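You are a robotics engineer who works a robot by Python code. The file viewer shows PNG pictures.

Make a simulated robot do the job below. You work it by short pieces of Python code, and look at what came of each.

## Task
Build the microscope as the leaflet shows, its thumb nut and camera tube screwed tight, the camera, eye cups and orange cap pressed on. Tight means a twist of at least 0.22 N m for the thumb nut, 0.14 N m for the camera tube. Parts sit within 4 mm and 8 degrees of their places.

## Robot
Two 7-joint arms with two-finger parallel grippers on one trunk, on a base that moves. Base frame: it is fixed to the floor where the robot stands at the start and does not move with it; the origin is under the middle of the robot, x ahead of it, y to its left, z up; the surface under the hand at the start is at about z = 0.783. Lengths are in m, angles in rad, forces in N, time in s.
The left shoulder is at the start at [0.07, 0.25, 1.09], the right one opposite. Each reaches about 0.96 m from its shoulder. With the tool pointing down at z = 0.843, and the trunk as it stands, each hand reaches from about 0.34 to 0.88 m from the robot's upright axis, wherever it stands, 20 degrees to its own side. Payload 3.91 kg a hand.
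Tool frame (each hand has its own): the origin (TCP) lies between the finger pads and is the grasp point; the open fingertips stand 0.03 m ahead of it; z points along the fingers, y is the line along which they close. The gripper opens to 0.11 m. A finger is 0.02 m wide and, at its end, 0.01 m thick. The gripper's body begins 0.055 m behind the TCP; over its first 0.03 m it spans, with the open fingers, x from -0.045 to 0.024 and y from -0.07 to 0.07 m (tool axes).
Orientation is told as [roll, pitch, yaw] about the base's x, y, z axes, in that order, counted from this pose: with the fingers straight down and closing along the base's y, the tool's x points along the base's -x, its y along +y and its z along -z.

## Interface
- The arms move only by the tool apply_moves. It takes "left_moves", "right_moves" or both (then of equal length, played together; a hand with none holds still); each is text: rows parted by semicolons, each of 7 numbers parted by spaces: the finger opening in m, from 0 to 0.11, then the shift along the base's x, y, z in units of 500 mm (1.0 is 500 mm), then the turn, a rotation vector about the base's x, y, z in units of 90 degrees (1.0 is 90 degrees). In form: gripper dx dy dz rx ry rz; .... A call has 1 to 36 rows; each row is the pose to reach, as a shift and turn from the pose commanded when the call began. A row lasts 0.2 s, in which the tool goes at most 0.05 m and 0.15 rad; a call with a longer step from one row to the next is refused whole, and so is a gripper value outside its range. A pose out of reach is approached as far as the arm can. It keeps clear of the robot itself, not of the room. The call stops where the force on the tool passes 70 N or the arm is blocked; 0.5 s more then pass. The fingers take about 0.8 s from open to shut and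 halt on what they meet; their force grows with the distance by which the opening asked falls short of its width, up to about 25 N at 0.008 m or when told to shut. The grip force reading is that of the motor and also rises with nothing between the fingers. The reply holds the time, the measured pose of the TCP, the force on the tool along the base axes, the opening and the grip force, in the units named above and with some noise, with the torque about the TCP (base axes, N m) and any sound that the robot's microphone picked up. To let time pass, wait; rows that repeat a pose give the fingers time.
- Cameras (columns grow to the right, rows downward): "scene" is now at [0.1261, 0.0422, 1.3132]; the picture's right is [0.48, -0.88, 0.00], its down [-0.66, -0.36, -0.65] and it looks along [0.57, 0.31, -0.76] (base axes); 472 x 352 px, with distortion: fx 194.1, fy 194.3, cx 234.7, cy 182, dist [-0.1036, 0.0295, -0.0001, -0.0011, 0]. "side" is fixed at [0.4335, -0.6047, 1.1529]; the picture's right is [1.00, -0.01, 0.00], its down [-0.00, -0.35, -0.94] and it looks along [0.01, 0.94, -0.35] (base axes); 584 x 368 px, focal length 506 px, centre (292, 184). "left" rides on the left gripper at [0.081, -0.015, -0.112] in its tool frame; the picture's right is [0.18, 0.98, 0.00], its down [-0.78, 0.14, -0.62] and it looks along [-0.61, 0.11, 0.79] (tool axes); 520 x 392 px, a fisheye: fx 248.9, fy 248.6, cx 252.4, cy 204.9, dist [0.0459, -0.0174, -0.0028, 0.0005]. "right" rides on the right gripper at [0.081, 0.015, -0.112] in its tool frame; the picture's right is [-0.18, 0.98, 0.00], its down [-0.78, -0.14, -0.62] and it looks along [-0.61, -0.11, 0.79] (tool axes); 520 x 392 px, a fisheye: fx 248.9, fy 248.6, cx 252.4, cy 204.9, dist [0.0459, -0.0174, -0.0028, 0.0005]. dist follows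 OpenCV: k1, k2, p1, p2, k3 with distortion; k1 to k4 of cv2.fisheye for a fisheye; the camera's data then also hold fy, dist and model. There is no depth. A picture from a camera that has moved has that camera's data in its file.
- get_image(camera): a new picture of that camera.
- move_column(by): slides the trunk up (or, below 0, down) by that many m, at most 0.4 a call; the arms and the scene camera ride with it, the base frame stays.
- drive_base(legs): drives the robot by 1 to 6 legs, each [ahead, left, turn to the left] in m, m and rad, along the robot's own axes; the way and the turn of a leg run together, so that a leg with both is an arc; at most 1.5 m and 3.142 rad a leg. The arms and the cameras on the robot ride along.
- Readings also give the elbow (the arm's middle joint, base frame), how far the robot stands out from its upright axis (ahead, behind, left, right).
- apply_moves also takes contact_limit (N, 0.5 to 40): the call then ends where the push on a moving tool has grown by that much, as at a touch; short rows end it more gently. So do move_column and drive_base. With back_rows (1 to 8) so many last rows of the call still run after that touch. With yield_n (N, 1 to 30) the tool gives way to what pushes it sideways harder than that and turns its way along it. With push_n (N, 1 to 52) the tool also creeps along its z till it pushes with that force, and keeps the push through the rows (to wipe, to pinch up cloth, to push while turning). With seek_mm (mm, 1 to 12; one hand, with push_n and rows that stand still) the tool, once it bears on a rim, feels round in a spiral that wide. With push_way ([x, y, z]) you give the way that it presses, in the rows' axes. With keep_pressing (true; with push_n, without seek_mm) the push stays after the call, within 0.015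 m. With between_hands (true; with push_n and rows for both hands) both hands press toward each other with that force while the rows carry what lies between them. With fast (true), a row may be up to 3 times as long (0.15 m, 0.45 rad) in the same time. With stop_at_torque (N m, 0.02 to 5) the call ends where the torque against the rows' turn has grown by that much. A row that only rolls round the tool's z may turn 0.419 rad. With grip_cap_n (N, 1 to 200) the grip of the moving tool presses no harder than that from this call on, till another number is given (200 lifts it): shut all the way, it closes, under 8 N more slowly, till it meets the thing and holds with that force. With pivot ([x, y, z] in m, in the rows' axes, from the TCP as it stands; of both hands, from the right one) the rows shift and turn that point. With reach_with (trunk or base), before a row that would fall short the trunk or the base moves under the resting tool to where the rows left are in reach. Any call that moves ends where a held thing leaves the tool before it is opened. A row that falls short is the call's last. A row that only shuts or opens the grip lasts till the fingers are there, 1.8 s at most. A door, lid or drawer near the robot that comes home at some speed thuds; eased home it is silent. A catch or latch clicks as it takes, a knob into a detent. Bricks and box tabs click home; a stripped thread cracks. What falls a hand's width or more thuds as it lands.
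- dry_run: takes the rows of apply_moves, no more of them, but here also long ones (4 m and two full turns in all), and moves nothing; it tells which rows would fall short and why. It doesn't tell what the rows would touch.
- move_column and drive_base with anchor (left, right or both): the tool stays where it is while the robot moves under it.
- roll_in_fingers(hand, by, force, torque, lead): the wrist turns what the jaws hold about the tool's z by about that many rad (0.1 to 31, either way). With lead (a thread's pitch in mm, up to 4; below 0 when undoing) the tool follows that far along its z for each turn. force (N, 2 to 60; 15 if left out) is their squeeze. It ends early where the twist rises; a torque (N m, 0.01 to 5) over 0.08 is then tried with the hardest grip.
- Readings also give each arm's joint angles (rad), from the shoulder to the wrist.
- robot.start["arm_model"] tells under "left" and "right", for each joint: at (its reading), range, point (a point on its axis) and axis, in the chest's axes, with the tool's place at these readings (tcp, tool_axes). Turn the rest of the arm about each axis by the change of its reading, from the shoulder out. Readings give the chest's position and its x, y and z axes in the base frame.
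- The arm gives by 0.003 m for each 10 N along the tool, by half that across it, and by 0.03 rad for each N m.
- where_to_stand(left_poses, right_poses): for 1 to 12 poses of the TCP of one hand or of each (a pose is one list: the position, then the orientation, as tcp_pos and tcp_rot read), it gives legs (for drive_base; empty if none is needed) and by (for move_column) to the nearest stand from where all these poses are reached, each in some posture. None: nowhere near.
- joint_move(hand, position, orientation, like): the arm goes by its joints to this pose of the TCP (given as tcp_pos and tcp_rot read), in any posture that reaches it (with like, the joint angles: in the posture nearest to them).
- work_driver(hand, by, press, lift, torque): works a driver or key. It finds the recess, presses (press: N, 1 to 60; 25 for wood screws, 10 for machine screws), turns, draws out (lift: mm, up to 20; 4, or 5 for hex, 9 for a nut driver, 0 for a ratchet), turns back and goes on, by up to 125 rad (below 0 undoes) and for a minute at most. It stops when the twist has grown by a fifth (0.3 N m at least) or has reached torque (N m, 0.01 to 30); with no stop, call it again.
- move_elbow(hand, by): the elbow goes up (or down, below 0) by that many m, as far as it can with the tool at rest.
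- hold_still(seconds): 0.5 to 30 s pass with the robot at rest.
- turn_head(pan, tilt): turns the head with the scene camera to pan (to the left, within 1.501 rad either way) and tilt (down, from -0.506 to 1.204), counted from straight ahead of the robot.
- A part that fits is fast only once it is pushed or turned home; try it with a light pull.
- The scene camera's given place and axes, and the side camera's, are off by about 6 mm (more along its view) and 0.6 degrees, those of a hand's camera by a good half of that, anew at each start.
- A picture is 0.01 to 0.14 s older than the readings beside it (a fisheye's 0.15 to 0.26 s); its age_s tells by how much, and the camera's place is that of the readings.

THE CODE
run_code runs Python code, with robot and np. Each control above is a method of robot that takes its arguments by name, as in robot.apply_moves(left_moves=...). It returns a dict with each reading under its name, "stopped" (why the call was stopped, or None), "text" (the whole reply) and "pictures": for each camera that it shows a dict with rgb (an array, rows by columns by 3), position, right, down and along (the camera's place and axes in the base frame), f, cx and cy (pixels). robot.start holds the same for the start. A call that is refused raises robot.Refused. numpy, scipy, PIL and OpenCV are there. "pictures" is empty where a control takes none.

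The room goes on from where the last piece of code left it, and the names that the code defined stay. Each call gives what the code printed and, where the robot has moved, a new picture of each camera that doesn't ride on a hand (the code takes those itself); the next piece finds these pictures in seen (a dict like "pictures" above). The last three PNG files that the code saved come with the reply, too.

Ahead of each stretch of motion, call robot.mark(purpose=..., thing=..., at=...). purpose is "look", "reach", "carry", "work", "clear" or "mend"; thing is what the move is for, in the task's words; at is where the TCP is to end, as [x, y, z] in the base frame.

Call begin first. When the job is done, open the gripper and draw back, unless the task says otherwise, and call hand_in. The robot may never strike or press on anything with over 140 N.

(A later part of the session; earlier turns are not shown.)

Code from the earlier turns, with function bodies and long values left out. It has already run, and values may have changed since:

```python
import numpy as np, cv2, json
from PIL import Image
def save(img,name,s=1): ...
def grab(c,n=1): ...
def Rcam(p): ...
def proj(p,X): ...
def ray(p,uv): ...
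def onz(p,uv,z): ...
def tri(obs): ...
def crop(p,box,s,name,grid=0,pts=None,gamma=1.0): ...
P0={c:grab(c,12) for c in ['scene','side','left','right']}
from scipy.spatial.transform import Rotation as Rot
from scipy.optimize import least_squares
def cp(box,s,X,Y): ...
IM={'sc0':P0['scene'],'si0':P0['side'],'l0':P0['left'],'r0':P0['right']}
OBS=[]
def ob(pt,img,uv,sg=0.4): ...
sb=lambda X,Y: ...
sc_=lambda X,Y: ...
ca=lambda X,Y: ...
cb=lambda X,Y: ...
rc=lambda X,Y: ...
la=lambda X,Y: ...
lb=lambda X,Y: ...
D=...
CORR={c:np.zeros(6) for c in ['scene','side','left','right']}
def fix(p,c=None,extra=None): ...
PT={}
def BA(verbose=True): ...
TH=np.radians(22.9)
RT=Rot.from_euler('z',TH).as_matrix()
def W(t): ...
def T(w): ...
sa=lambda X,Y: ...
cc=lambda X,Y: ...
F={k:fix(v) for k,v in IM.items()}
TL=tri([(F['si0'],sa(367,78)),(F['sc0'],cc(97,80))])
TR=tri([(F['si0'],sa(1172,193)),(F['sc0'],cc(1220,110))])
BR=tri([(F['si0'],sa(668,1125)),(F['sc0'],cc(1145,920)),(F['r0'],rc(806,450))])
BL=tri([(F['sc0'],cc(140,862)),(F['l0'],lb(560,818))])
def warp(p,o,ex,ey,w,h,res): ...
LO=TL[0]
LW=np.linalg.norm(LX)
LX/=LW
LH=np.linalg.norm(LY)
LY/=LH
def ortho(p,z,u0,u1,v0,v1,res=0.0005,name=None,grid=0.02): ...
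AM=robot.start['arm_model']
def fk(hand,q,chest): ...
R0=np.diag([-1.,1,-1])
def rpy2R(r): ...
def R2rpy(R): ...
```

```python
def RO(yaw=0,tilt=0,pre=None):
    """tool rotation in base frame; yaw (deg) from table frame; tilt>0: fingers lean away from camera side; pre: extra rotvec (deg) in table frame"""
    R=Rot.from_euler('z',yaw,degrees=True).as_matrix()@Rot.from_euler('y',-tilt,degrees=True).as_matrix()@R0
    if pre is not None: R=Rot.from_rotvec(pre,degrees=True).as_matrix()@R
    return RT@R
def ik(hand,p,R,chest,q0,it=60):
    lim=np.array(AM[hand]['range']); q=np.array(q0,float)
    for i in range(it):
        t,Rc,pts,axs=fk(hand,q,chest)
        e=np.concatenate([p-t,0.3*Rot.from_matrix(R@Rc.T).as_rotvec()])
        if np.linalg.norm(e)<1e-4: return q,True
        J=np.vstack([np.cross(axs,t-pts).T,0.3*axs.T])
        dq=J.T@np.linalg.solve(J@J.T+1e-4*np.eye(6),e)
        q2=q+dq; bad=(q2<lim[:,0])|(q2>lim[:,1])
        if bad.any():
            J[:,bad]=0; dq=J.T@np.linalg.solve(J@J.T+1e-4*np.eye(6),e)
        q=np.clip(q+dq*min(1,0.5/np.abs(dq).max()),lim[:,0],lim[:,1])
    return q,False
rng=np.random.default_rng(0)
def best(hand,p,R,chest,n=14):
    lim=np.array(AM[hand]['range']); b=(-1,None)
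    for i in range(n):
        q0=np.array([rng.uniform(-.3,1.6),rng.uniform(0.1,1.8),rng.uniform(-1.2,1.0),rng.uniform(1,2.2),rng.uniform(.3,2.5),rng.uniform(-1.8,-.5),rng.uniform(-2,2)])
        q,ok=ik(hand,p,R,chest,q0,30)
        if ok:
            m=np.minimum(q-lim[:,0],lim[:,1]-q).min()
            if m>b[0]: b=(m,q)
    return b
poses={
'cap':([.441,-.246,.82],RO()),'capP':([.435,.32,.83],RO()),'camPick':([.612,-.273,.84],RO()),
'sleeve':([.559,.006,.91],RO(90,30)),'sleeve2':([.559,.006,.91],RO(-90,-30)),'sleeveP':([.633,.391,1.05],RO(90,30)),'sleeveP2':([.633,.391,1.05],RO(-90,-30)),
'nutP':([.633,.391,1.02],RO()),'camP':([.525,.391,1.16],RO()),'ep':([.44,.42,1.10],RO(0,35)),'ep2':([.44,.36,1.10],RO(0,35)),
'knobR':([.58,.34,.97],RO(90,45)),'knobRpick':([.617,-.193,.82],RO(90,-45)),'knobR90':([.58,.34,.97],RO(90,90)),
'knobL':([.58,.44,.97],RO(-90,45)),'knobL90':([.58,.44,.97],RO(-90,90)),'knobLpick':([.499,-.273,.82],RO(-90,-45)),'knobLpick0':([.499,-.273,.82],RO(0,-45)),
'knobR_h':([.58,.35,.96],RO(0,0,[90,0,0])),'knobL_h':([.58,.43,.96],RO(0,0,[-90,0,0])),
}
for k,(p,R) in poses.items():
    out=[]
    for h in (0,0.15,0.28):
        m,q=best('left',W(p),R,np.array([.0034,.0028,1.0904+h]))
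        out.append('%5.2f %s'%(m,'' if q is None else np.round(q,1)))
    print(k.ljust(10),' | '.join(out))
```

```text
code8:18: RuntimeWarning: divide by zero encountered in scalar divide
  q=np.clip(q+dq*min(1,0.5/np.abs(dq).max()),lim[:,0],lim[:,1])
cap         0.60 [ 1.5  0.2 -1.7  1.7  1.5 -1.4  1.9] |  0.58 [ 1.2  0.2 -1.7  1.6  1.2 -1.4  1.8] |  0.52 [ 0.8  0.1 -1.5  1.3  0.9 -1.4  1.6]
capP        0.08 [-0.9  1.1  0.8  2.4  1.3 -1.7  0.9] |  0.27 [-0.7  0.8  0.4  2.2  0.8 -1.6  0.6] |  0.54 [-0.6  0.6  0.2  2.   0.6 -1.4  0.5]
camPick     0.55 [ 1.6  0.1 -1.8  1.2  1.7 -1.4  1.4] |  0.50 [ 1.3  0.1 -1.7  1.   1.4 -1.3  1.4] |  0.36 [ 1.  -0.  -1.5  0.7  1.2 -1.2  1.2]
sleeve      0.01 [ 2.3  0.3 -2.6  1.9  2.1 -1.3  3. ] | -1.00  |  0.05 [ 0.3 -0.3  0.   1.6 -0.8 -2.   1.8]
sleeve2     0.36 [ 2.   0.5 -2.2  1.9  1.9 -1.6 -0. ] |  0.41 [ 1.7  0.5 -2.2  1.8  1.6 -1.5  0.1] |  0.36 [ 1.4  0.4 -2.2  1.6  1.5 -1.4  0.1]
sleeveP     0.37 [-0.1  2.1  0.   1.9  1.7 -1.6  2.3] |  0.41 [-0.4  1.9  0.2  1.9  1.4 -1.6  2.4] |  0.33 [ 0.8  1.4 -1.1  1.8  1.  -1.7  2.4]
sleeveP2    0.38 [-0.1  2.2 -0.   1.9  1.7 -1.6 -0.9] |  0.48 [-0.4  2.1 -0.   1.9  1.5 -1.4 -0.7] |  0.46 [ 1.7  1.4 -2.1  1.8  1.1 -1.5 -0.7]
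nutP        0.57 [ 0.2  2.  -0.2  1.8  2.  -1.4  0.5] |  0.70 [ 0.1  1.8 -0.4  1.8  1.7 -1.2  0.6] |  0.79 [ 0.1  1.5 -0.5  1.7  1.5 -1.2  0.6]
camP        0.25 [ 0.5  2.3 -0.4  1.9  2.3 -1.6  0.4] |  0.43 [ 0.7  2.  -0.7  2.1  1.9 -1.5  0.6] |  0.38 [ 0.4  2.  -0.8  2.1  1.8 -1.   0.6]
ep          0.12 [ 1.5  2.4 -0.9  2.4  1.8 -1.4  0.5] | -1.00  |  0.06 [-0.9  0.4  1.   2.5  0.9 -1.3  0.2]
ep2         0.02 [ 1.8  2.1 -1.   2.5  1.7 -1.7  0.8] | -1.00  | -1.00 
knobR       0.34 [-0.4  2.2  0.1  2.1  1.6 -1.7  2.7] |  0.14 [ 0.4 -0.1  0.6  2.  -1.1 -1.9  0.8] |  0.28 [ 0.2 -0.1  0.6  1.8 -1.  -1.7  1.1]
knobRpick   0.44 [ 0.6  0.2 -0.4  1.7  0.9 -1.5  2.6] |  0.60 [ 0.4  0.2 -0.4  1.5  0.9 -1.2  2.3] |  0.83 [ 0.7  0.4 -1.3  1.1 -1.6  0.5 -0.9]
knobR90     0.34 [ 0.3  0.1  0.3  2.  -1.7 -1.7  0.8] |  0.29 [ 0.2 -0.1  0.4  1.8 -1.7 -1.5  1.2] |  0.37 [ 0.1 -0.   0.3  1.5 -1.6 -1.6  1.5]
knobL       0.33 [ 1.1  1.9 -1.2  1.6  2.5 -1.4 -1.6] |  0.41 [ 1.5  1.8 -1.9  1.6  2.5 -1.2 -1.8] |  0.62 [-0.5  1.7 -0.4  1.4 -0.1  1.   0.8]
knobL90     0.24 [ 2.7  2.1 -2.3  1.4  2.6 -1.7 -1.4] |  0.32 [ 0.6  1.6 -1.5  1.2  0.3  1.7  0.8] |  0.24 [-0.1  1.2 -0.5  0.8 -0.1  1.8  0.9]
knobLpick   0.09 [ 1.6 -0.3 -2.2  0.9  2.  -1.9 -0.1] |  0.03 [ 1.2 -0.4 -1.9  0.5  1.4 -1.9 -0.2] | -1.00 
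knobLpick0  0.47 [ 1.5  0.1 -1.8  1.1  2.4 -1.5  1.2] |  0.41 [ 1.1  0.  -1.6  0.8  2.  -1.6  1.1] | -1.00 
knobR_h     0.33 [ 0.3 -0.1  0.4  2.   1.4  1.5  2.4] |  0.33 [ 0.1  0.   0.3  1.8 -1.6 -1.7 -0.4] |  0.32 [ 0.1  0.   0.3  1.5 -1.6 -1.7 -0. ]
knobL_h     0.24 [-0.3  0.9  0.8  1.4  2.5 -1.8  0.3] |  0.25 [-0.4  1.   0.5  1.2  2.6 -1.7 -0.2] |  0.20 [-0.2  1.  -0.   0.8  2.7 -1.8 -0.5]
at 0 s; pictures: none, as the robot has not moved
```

```python
def ikm(hand,p,R,chest,q0,it=40):
    lim=np.array(AM[hand]['range']); q=np.array(q0,float)
    for i in range(it):
        t,Rc,pts,axs=fk(hand,q,chest)
        e=np.concatenate([p-t,0.3*Rot.from_matrix(R@Rc.T).as_rotvec()])
        J=np.vstack([np.cross(axs,t-pts).T,0.3*axs.T])
        Ji=J.T@np.linalg.inv(J@J.T+1e-5*np.eye(6))
        g=np.exp(-(q-lim[:,0])*5)-np.exp(-(lim[:,1]-q)*5)
        n=(np.eye(7)-Ji@J)@g; n=n/(np.linalg.norm(n)+0.05)*(0.15 if i<it-10 else 0)
        dq=Ji@e+n
        q=np.clip(q+dq*min(1,0.4/(np.abs(dq).max()+1e-9)),lim[:,0],lim[:,1])
    return q,np.linalg.norm(e)<1e-3
def marg(p,R,chest,hand='left'):
    lim=np.array(AM[hand]['range']); b=(-1,None)
    for q0 in ([0.1,1.65,0.33,1.8,1.76,-1.9,0.27],[0.8,0.6,-1.0,1.6,1.2,-1.3,1.0]):
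        q,ok=ikm(hand,p,R,chest,q0)
        m=np.minimum(q-lim[:,0],lim[:,1]-q).min() if ok else -1
        if m>b[0]: b=(m,q)
    return b
poses={
'cap':([.441,-.246,.82],RO()),'capP':([.435,.32,.83],RO()),'camPick':([.612,-.273,.84],RO()),
'sleeve2':([.559,.006,.91],RO(-90,-30)),'sleeveP2':([.633,.391,1.09],RO(-90,-30)),
'nutP':([.633,.391,1.02],RO()),'camP':([.525,.391,1.16],RO()),'ep':([.43,.42,1.12],RO(0,35)),'ep2':([.43,.36,1.12],RO(0,35)),
'kRpick':([.499,-.273,.82],RO(-45,45)),'kR':([.58,.33,.97],RO(-90,-45)),
'kLpick':([.617,-.193,.82],RO(0,45)),'kL':([.58,.45,.97],RO(90,-45)),'kLpick2':([.617,-.193,.82],RO(-90,-40)),'kL2':([.58,.45,.97],RO(-90,50)),
'look':([.68,.14,1.05],RO(0,25))}
stands=[(0,0,0.15),(-0.03,-0.1,0.1),(-0.03,-0.1,0.2),(-0.04,-0.06,0.15),(0.0,-0.12,0.15)]
for k,(p,R) in poses.items():
    out=[]
    for s in stands:
        m,q=marg(W(p),R,np.array([.0034,.0028,1.0904])+s)
        out.append('%5.2f'%m)
        if s==stands[2]: qq=q
    print(k.ljust(10),' | '.join(out),None if qq is None else np.round(qq,1))
print('other table corner',onz(F['sc0'],(408,294),0.75),onz(F['sc0'],(435,351),0.75),onz(F['sc0'],(471,297),0.75))
print('room corner',T(onz(F['sc0'],(366,227),0.0)))
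```

```text
cap         0.57 |  0.70 |  0.73 |  0.69 |  0.70 [ 1.1  0.4 -1.7  1.5  1.1 -1.3  1.7]
capP        0.27 |  0.44 |  0.60 |  0.45 |  0.51 [ 0.2  1.6 -1.1  1.9  1.3 -0.7  0.8]
camPick     0.50 |  0.68 |  0.63 |  0.56 |  0.72 [ 1.2  0.2 -1.6  1.   1.3 -1.3  1.2]
sleeve2     0.41 |  0.36 |  0.43 |  0.40 |  0.39 [ 1.5  0.7 -2.   1.6  1.4 -1.6 -0.2]
sleeveP2    0.52 |  0.51 |  0.60 |  0.53 |  0.59 [-0.5  2.   0.1  1.6  1.5 -1.4 -1. ]
nutP        0.64 |  0.38 |  0.62 |  0.49 |  0.62 [ 0.7  1.5 -0.9  1.4  1.6 -1.4  0.3]
camP        0.43 |  0.49 |  0.59 |  0.55 |  0.51 [ 0.6  2.  -0.8  1.8  1.9 -1.4  0.3]
ep         -1.00 |  0.28 |  0.28 |  0.18 |  0.32 [-0.7  0.7  1.3  2.2  1.1 -1.6  0.1]
ep2        -1.00 |  0.17 |  0.14 |  0.05 |  0.17 [-0.7  0.7  1.2  2.4  1.1 -1.6  0.3]
kRpick      0.71 |  0.65 |  0.85 |  0.82 |  0.64 [ 0.7  0.5 -1.3  1.7  0.1 -0.9  1. ]
kR          0.26 |  0.46 |  0.28 |  0.25 |  0.41 [ 1.5  1.3 -2.   1.8  1.  -1.7 -0.6]
kLpick      0.51 |  0.58 |  0.70 |  0.61 |  0.60 [ 0.8  0.4 -1.3  1.5  0.1 -1.3  1.6]
kL          0.45 |  0.37 |  0.46 |  0.43 |  0.34 [-0.3  1.3  0.2  1.   2.2 -1.5  1.2]
kLpick2     0.24 |  0.27 |  0.32 |  0.26 |  0.32 [ 1.2 -0.  -1.9  0.5  1.3 -1.7 -0.5]
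kL2         0.40 |  0.30 |  0.44 |  0.41 |  0.31 [-0.3  1.4 -0.   0.9  2.4 -1.5 -2. ]
look        0.49 |  0.61 |  0.71 |  0.66 |  0.63 [ 1.1  1.3 -1.2  1.8  1.1 -1.3  1. ]
other table corner [ 0.4269 -0.338   0.75  ] [ 0.3235 -0.3849  0.75  ] [ 0.5023 -0.4873  0.75  ]
room corner [ 0.9055 -0.9587  0.    ]
at 0 s; pictures: none, as the robot has not moved
```

```python
for i in range(4):
    r=robot.get_image(camera='left'); p=r['pictures']['left']; print(p['position'],p['right'],p['along'],p['age_s'],r['taken'])
print(r['text'])
print('other table corner',[T(x) if i==0 else x for i,x in enumerate(tri([(F['sc0'],(407.5,294)),(F['r0'],(60,65))]))])
print('leg foot',T(onz(F['sc0'],(328,328),0)), 'main leg',T(onz(F['sc0'],(287,283),0)))
print('base rim',onz(F['l0'],[(64,0),(70,7),(80,12)],0.25))
Rl=rpy2R(robot.start['left_tcp_rot']); print((P0['left']['position']-robot.start['left_tcp_pos'])@Rl, Rcam(P0['left'])@Rl)
import inspect
print([m for m in dir(robot) if not m.startswith('_')])
```

```text
[0.3364 0.566  1.2039] [-0.1782  0.984  -0.0024] [ 0.604   0.1075 -0.7897] 0.17 
[0.3364 0.566  1.2039] [-0.1782  0.984  -0.0024] [ 0.604   0.1075 -0.7897] 0.17 
[0.3364 0.566  1.2039] [-0.1782  0.984  -0.0024] [ 0.604   0.1075 -0.7897] 0.17 
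[0.3364 0.566  1.2039] [-0.1782  0.984  -0.0024] [ 0.604   0.1075 -0.7897] 0.17 
taken
other table corner [array([ 0.258 , -0.4611,  0.7649]), [array([-1.1, -0.1]), array([-0.8,  0.6])]]
leg foot [ 0.2234 -0.5369  0.    ] main leg [ 0.4508 -0.3111  0.    ]
base rim [[ 0.1879 -0.2227  0.25  ]
 [ 0.2251 -0.1861  0.25  ]
 [ 0.2545 -0.1309  0.25  ]]
[ 0.0812 -0.0151 -0.1119] [[ 0.1772  0.9842 -0.0002]
 [-0.7757  0.1396 -0.6155]
 [-0.6057  0.1093  0.7882]]
['Refused', 'start']
at 0 s; pictures: none, as the robot has not moved
```

```python
from scipy.spatial.transform import Slerp
ST=dict(robot.start)
CMD={}; OPEN={'left':0.11,'right':0.11}
def meas(h='left',r=None):
    r=r or ST
    return np.array(r[h+'_tcp_pos']),rpy2R(r[h+'_tcp_rot'])
def sync(h=None):
    for hh in ([h] if h else ['left','right']): CMD[hh]=meas(hh)
def show(r,h='left'):
    p,R=meas(h,r)
    print('t=%.1f'%r['time'],'stop:',r['stopped'],'| T',T(p),'rot',np.round(Rot.from_matrix(RT.T@R@R0.T).as_euler('xyz',degrees=True),2),'F',np.round(T(r[h+'_force']),1),'M',np.round(T(r[h+'_ft_torque']),2),'open',r[h+'_opening'],'grip',r[h+'_finger_force'])
    print('   q',r[h+'_joint angles'],'elbow',T(r[h+'_elbow']))
    known=('time','left_','right_','trunk','robot x','stands','chest','head')
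    ex=[l for l in r['text'].split('\n') if not l.startswith(known) or 'mean' in l]
    if ex: print('   ',' / '.join(ex))
def upd(r):
    global ST
    ST=r; return r
robot.mark(purpose='reach',thing='orange cap',at=[0.372,0.49,1.26])
r=upd(robot.move_column(by=0.17)); show(r)
r=upd(robot.drive_base(legs=[[-0.045,-0.09,0]])); show(r); print(r['text'])
```

```text
t=2.5 stop: None | T [0.6124 0.3719 1.261 ] rot [ -0.17   0.11 -22.84] F [-0.7  0.9  0.1] M [-0.02 -0.    0.  ] open 0.11 grip 0.0
   q [0.106, 1.656, 0.346, 1.787, 1.765, -1.988, 0.267] elbow [0.3295 0.5654 1.2999]
t=4.3 stop: None | T [0.534  0.3051 1.2616] rot [ -0.17   0.11 -22.84] F [ 0.2  0.3 -0.3] M [-0.04 -0.   -0.02] open 0.11 grip 0.1
   q [0.106, 1.656, 0.346, 1.785, 1.765, -1.988, 0.267] elbow [0.2545 0.4978 1.2962]
time: 4.3
left_tcp_pos: [0.3732, 0.4889, 1.2616]
left_tcp_rot: [-0.003, 0.002, 0.001]
left_force: [0.1, 0.4, -0.3]
left_ft_torque: [-0.04, -0.02, -0.02]
left_opening: 0.11
left_finger_force: 0.1
left_joint angles: [0.106, 1.656, 0.346, 1.785, 1.765, -1.988, 0.267]
left_elbow: [0.0407, 0.5576, 1.2962]
right_tcp_pos: [0.5293, -0.0268, 1.3014]
right_tcp_rot: [-0.002, 0.001, -0.001]
right_force: [0.4, -0.5, -0.3]
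right_ft_torque: [-0.01, 0.01, 0.01]
right_opening: 0.11
right_finger_force: 0.0
right_joint angles: [1.784, 0.072, -1.225, 1.309, -1.447, 1.969, -1.843]
right_elbow: [0.4122, -0.3527, 1.3483]
trunk travel left (down, up): [-0.693, 0.247]
robot x, y, heading: [-0.0488, -0.0946, -0.0]
stands out: [0.624, 0.29, 0.717, 0.336]
chest position: [-0.0419, -0.0894, 1.2564]
chest axes: [[1.0, -0.0002, -0.0035], [0.0002, 1.0, -0.0022], [0.0035, 0.0022, 1.0]]
head pan, tilt: [0.501, 0.855]
at 4 s; pictures: scene, side
```

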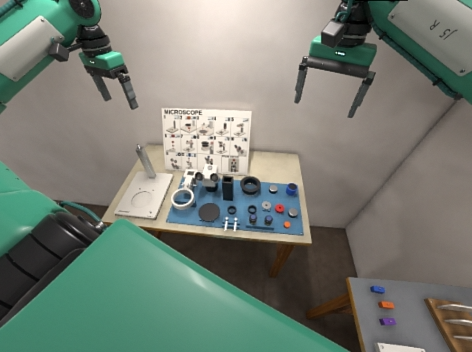

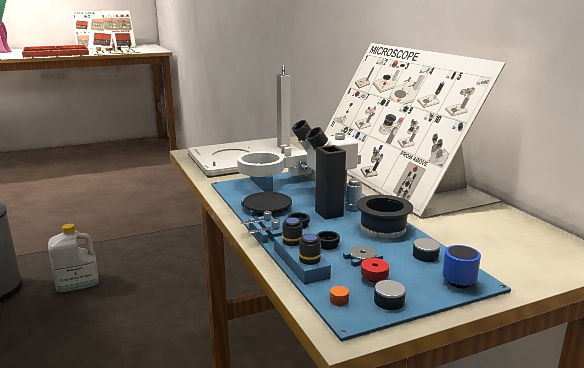

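```python
def snap(name,c='left',n=4):
    p=grab(c,n); p['tcp']=meas(c) if c in('left','right') else None; p['t']=ST['time']; IM[name]=p; return p
snap('l1'); snap('r1','right'); snap('sc1','scene'); snap('si1','side')
for k in ('l1','r1','sc1'): print(IM[k]['position'],IM[k]['along'])
def mark_pts(name,s=2.5,fn='a.png'):
    p=fix(IM[name]); crop(p,(0,0,p['rgb'].shape[1],min(p['rgb'].shape[0],280)),s,fn,20,proj(p,list(PT.values())))
mark_pts('l1',2.8,'a.png'); mark_pts('r1',2.8,'b.png')
sync()
def path(h,wps,blend=0.05,v=0.045,w=0.135,n=None,start=None):
    """wps: list of (pos_base,R,opening or None). returns list of (p,R,g) rows on a rounded, eased path"""
    p0,Rs=start or CMD[h]; K=[(np.array(p0),Rs,OPEN[h])]
    for wp in wps:
        K.append((np.array(wp[0],float),wp[1] if wp[1] is not None else K[-1][1],wp[2] if len(wp)>2 and wp[2] is not None else K[-1][2]))
    Ps=np.array([k[0] for k in K]); Rs=Rot.from_matrix(np.array([k[1] for k in K])); G=np.array([k[2] for k in K])
    L=np.linalg.norm(np.diff(Ps,axis=0),axis=1)
    sl=Slerp(np.arange(len(K)),Rs)
    ts=np.linspace(0,len(K)-1,400*(len(K)-1)+1)
    Pd=np.stack([np.interp(ts,np.arange(len(K)),Ps[:,i]) for i in range(3)],1)
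    bl=blend if np.ndim(blend) else [blend]*len(K)
    for i in range(1,len(K)-1):
        if L[i-1]<1e-4 or L[i]<1e-4: continue
        b=bl[i-1]
        a=min(b/L[i-1],0.5); c=min(b/L[i],0.5)
        if b<=0: continue
        A=Ps[i]+(Ps[i-1]-Ps[i])*a; C=Ps[i]+(Ps[i+1]-Ps[i])*c
        m=(ts>=i-a)&(ts<=i+c); u=np.where(ts[m]<i,0.5+0.5*(ts[m]-i)/a,0.5+0.5*(ts[m]-i)/c)[:,None]
        Pd[m]=(1-u)**2*A+2*u*(1-u)*Ps[i]+u*u*C
    Rd=sl(ts)
    ds=np.maximum(np.linalg.norm(np.diff(Pd,axis=0),axis=1)/v,(Rd[1:]*Rd[:-1].inv()).magnitude()/w)+1e-9
    S=np.concatenate([[0],np.cumsum(ds)]); tot=S[-1]
    ramp=2
    N=n or max(1,int(np.ceil(tot+min(ramp,tot))))
    vel=np.minimum(1,np.minimum(np.arange(1,N+1),np.arange(N,0,-1))/(ramp+1.))
    sv=np.cumsum(vel)/vel.sum()*tot
    if n is None:
        while np.diff(np.concatenate([[0],sv])).max()>1.0:
            N+=1; vel=np.minimum(1,np.minimum(np.arange(1,N+1),np.arange(N,0,-1))/(ramp+1.)); sv=np.cumsum(vel)/vel.sum()*tot
    tt=np.clip(np.interp(sv,S,ts),0,len(K)-1); tt[-1]=len(K)-1
    return [(np.array([np.interp(t,ts,Pd[:,i]) for i in range(3)]),sl(t).as_matrix(),float(np.interp(t,np.arange(len(K)),G))) for t in tt]
def rowtxt(h,rows):
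    p0,Rs=CMD[h]
    return '; '.join('%.4f %.5f %.5f %.5f %.5f %.5f %.5f'%(g,*((p-p0)/0.5),*(Rot.from_matrix(R@Rs.T).as_rotvec()/(np.pi/2))) for p,R,g in rows)
def play(rows,h='left',rows2=None,quiet=False,**kw):
    a={h+'_moves':rowtxt(h,rows)}
    if rows2: a['right_moves']=rowtxt('right',rows2)
    r=upd(robot.apply_moves(**a,**kw))
    if r['stopped'] is None and not any(k in kw for k in('push_n','yield_n')):
        CMD[h]=rows[-1][:2]
        if rows2: CMD['right']=rows2[-1][:2]
    else: sync(h)
    OPEN[h]=rows[-1][2]
    if not quiet:
        show(r,h); p,R=meas(h); print('   err mm',np.round(T(p-rows[-1][0])*1000,1),'deg',np.round(T(Rot.from_matrix(R@rows[-1][1].T).as_rotvec(degrees=True)),2))
    return r
def dry(rows,h='left',rows2=None):
    a={h+'_moves':rowtxt(h,rows)}
    if rows2: a['right_moves']=rowtxt('right',rows2)
    r=robot.dry_run(**a); print(len(rows),'rows:',r['text']); return r
```

```text
[0.2926 0.4743 1.3739] [ 0.6035  0.107  -0.7901]
[ 0.4488 -0.0121  1.4151] [ 0.6042 -0.1112 -0.7891]
[ 0.0811 -0.0496  1.4809] [ 0.573   0.3132 -0.7574]
at 4 s; pictures: a.png, b.png
```

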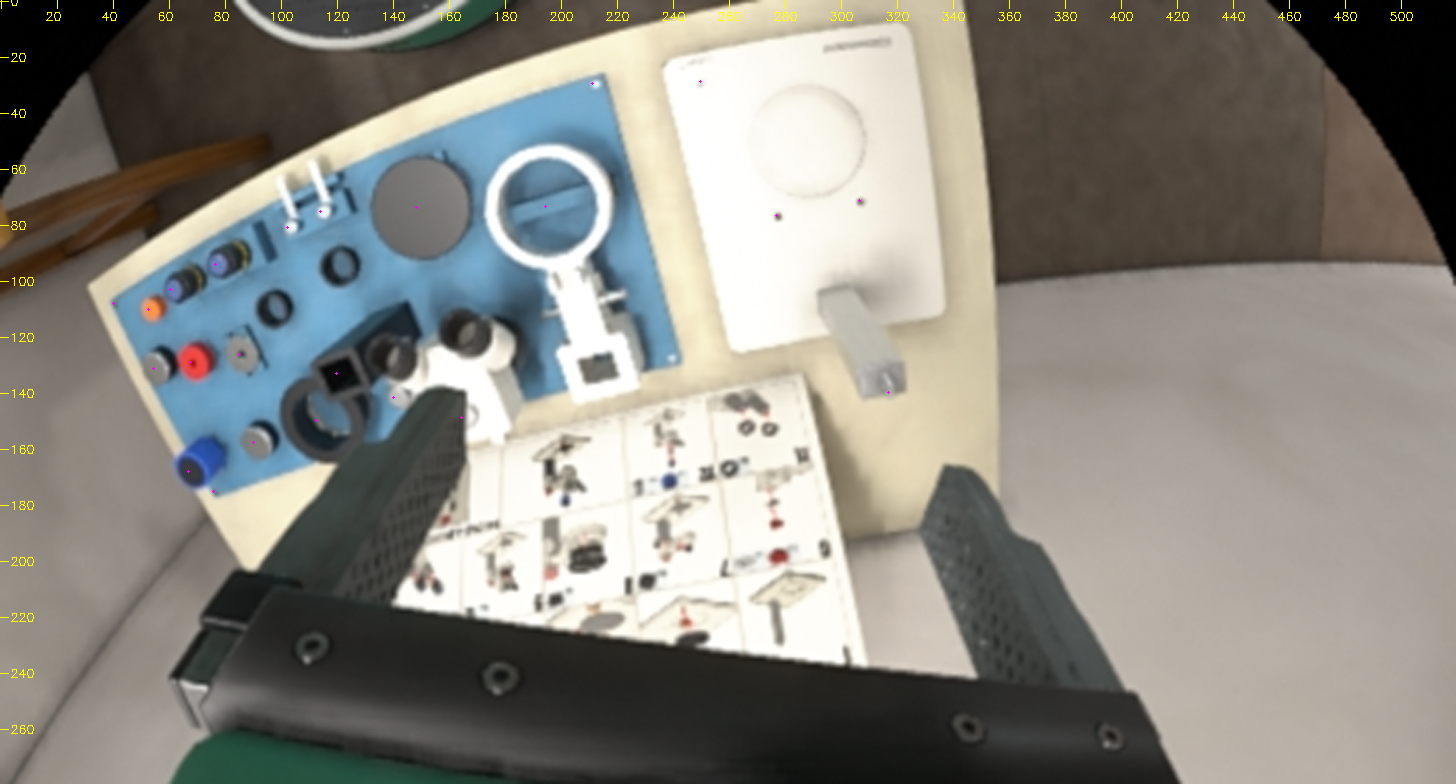

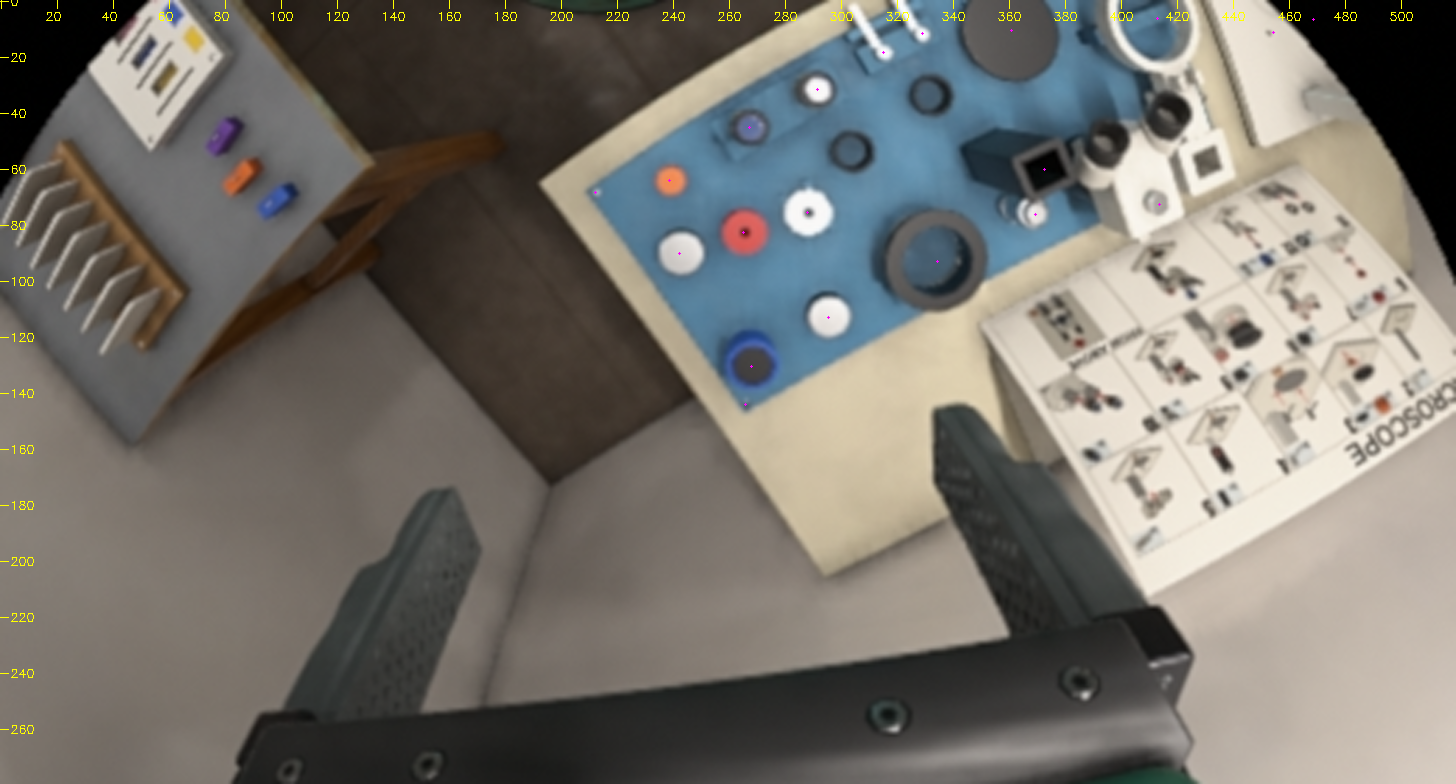

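```python
tgt=W([0.755,0.15,1.015])
rl=path('left',[(tgt,RO(0,25))])
rr=path('right',[([0.40,-0.45,1.22],rpy2R([0,0,-0.4]))])
n=max(len(rl),len(rr))
rl=path('left',[(tgt,RO(0,25))],n=n); rr=path('right',[([0.40,-0.45,1.22],rpy2R([0,0,-0.4]))],n=n)
d=dry(rl,'left',rr)
```

```text
12 rows: every row is in reach
at 4 s; pictures: scene, side
```

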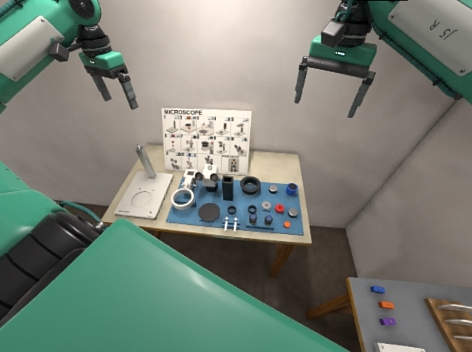

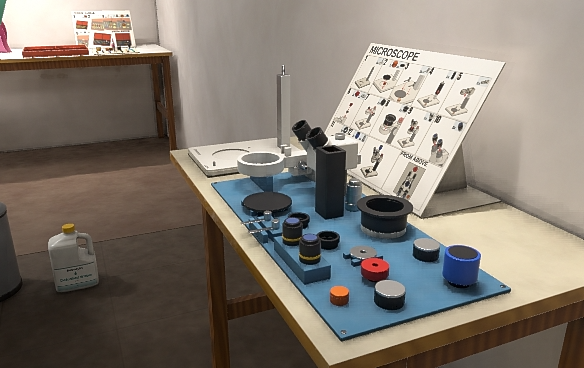

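```python
robot.mark(purpose='look',thing='leaflet',at=tgt.tolist())
r=play(rl,'left',rr); show(r,'right')
p=snap('l2',n=10); f=fix(p)
im=warp(f,LO,LX,LY,LW,LH,0.0003); Image.fromarray(im).save('a.png')
mark_pts('l2',2.8,'b.png')
```

```text
t=7.8 stop: None | T [0.7515 0.1505 1.0157] rot [ -0.06 -25.1    0.02] F [-0.  -0.6 -0.8] M [ 0.02 -0.02 -0.02] open 0.11 grip 0.0
   q [-0.984, 2.236, 0.452, 1.517, 1.6, -0.693, 0.962] elbow [0.4082 0.3344 1.3848]
    left joints allow a turn about the tool's z of: [3.84, -2.269] / right joints allow a turn about the tool's z of: [4.887, -1.047]
   err mm [-3.5  0.5  0.7] deg [-0.05 -0.1  -0.01]
t=7.8 stop: None | T [ 0.191  -0.571   1.2186] rot [ -0.06  -0.06 -45.82] F [ 0.5 -0.2  0.6] M [ 0.02 -0.01  0.01] open 0.11 grip 0.0
   q [1.862, 1.258, -1.45, 2.114, -1.283, 1.861, -1.841] elbow [-0.1321 -0.7213  1.299 ]
    left joints allow a turn about the tool's z of: [3.84, -2.269] / right joints allow a turn about the tool's z of: [4.887, -1.047]
at 8 s; pictures: scene, side, a.png, b.png
```

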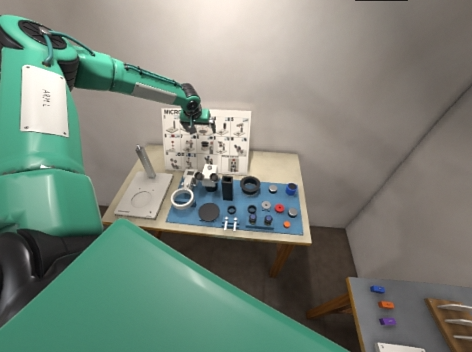

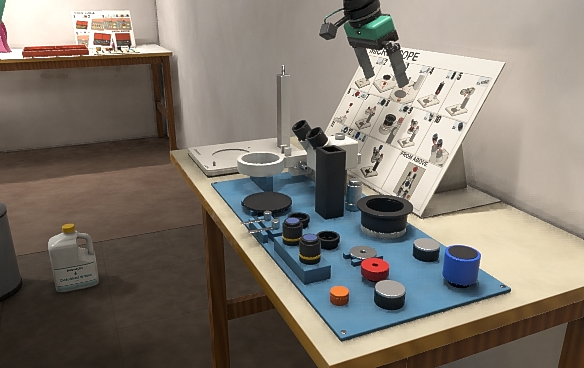

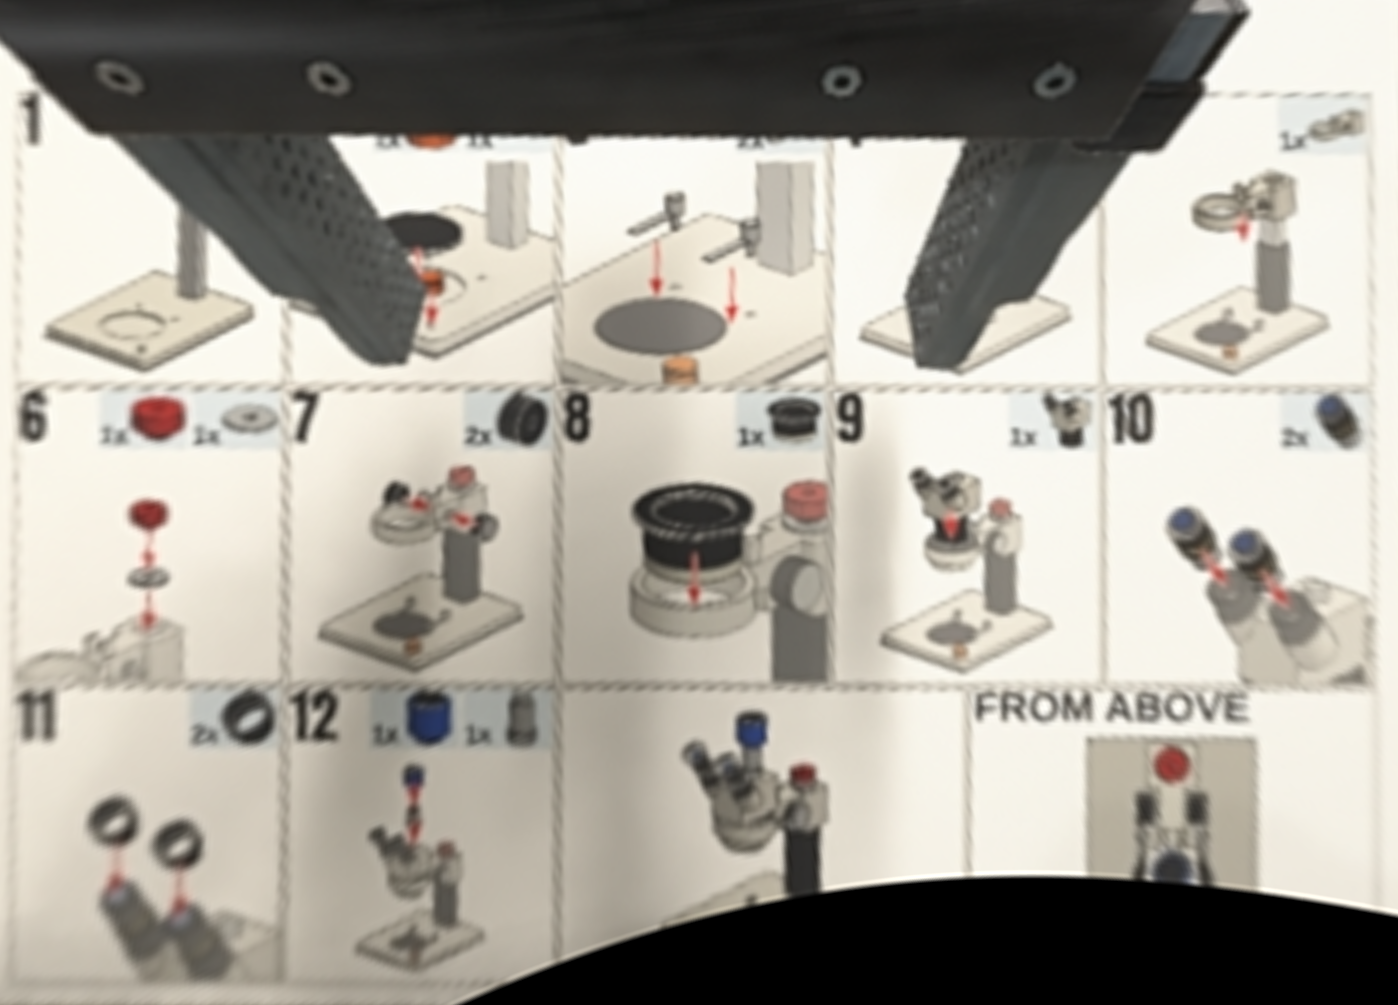

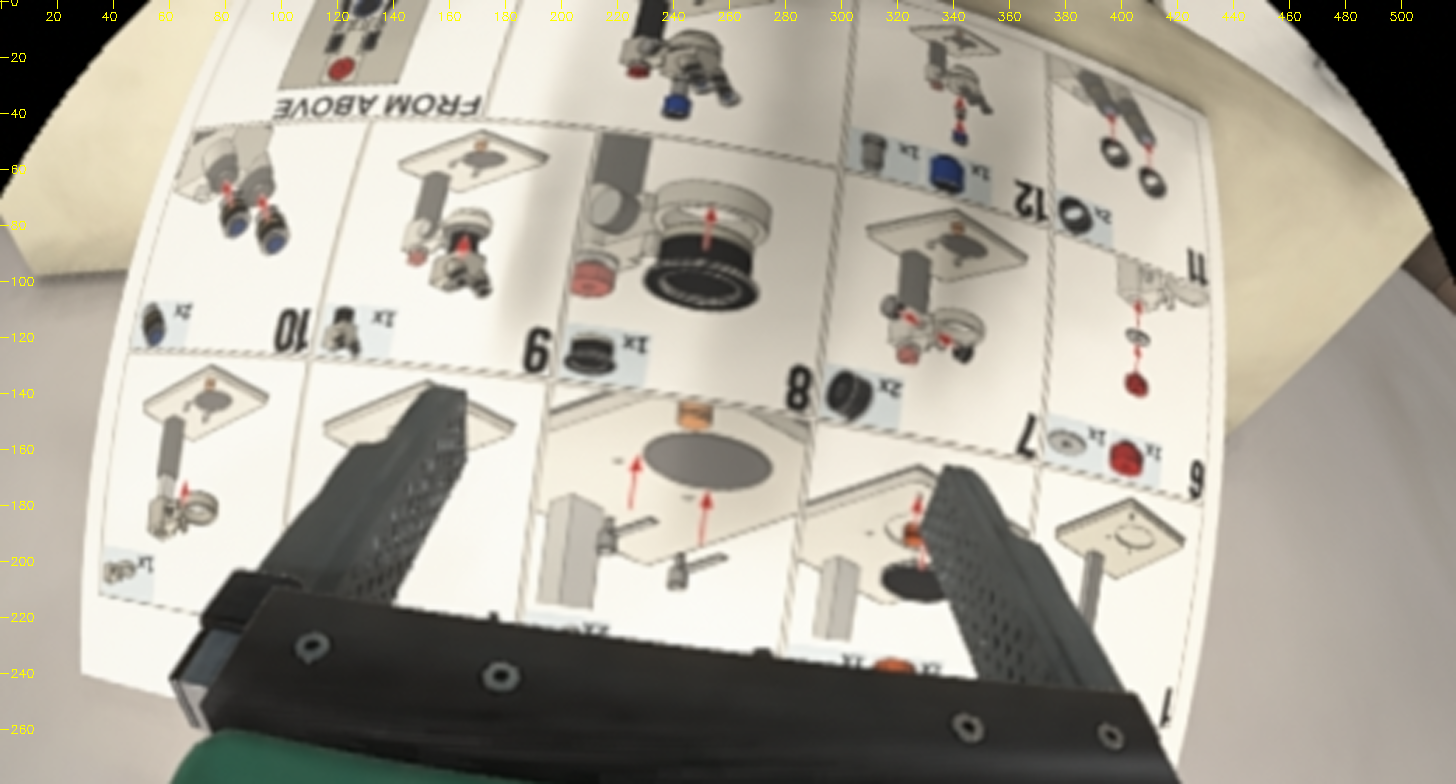

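```python
def cell(f,x0,y0,x1,y1,res=0.00012):
    return warp(f,LO+LX*x0*0.0003+LY*y0*0.0003,LX,LY,(x1-x0)*0.0003,(y1-y0)*0.0003,res)
Image.fromarray(cell(f,555,120,835,400,0.0001)).save('a.png')
Image.fromarray(cell(f,0,380,560,1000,0.00015)).save('b.png')
Image.fromarray(cell(f,560,380,1390,900,0.00018)).save('c.png')
```

```text
at 8 s; pictures: a.png, b.png, c.png
```

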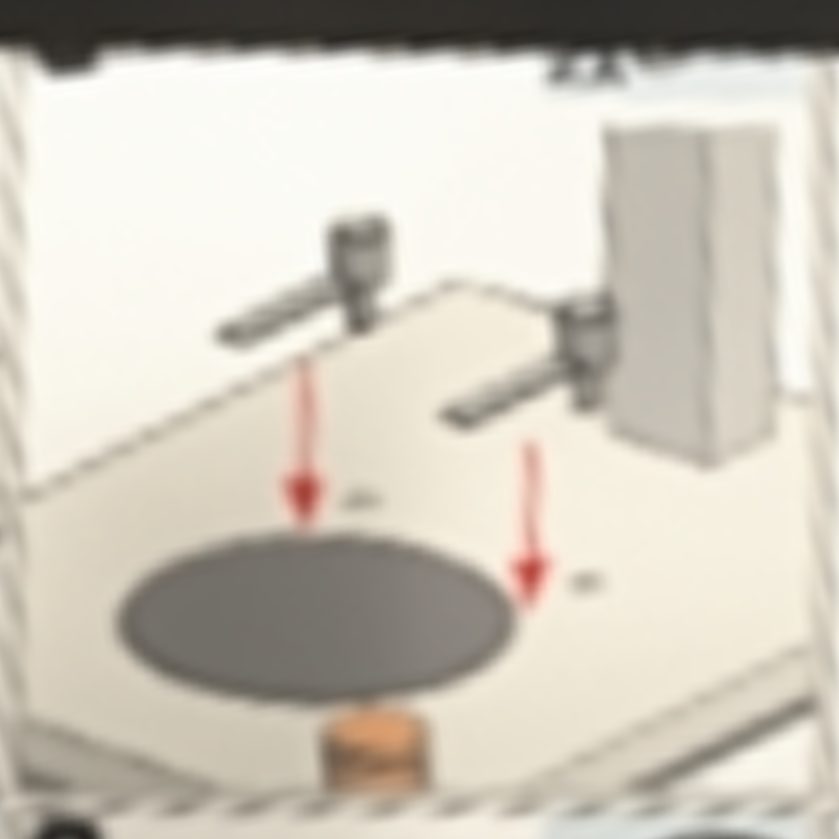

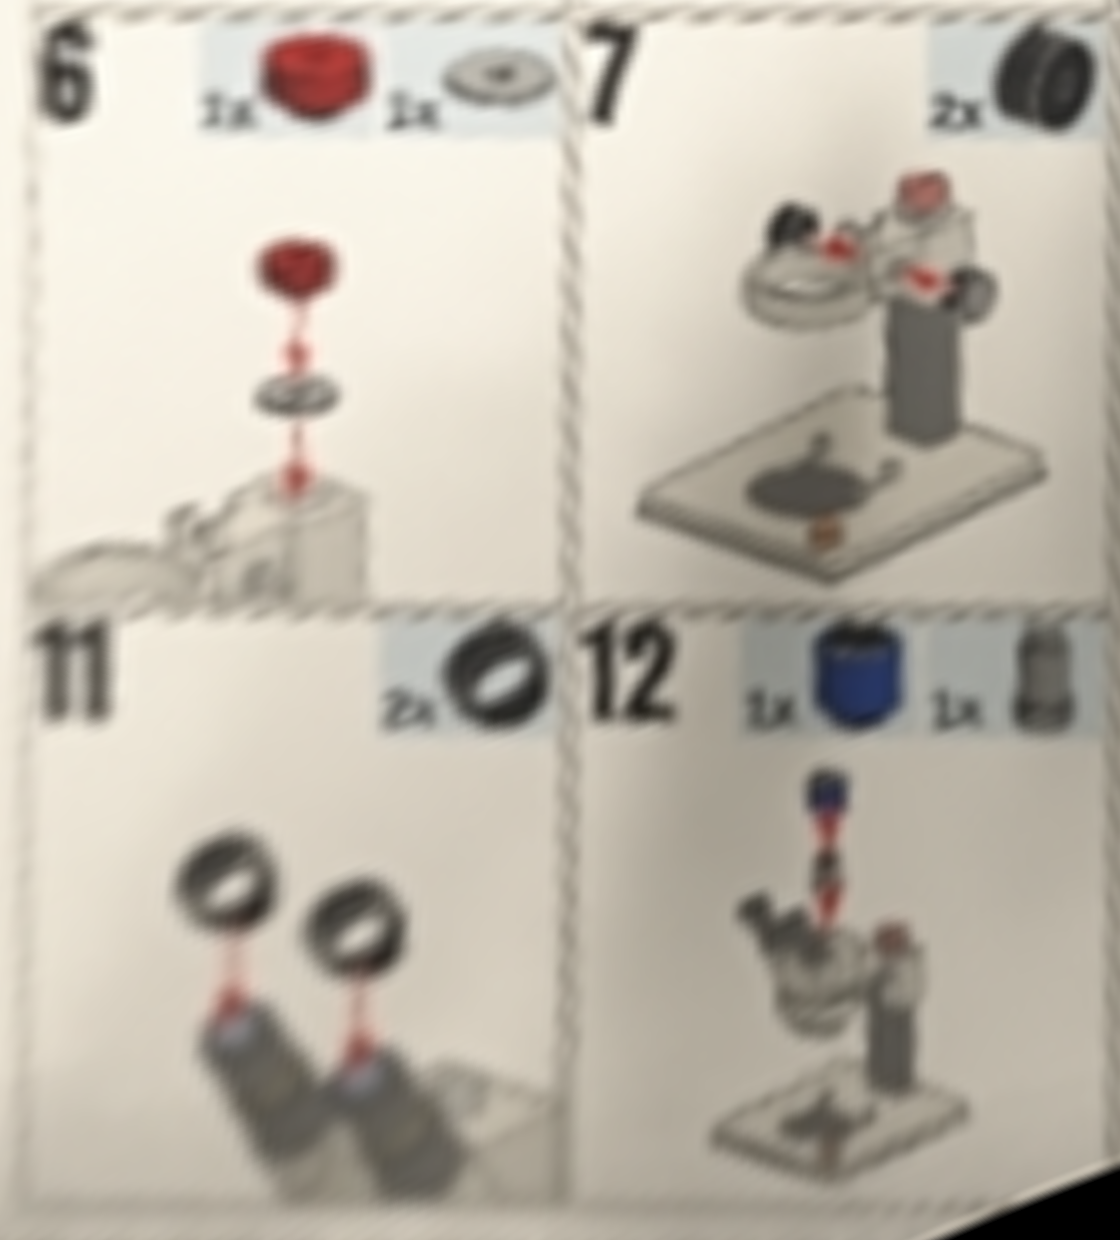

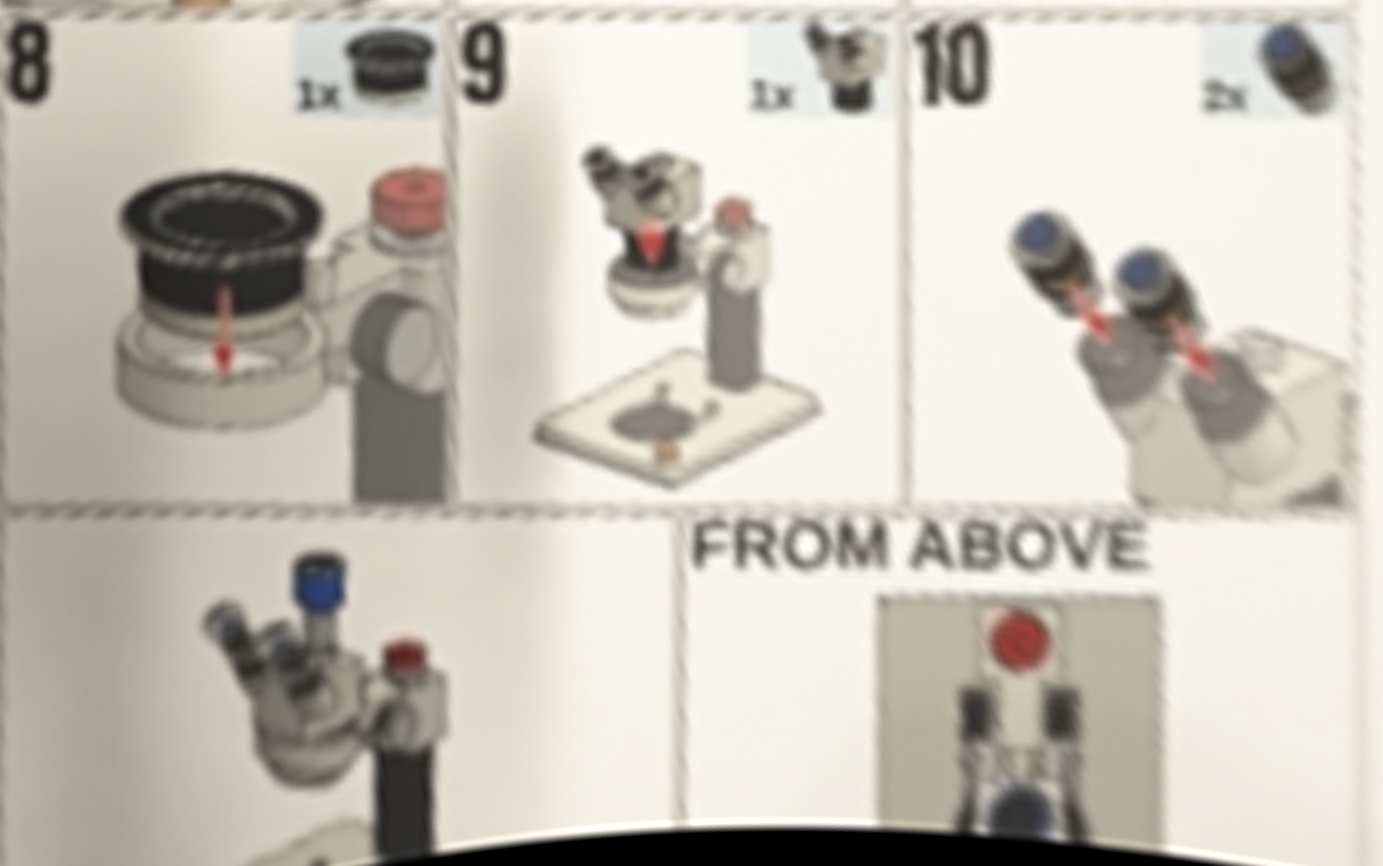

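```python
mid=W([0.57,-0.09,0.99]); pre=W([0.441,-0.246,0.89])
rows=path('left',[(mid,RO(0,8),0.11),(pre,RO(),0.05)])
d=dry(rows)
if 'every row' in d['text']:
    robot.mark(purpose='reach',thing='orange cap',at=W([0.441,-0.246,0.82]).tolist())
    r=play(path('left',[(mid,RO(0,5),0.11)]))
    snap('l3'); mark_pts('l3',2.8,'a.png')
```

```text
14 rows: left hand would fall short: row 9, 10, 11, 12, 13, 14 (row 9: joint 1, 2 at its end (1 is at the shoulder); short by 0.04 m and 0.017 rad; another posture of the arm reaches the last pose; with reach_with the robot looks for a place from which the rows are in reach)
at 8 s; pictures: scene, side
```

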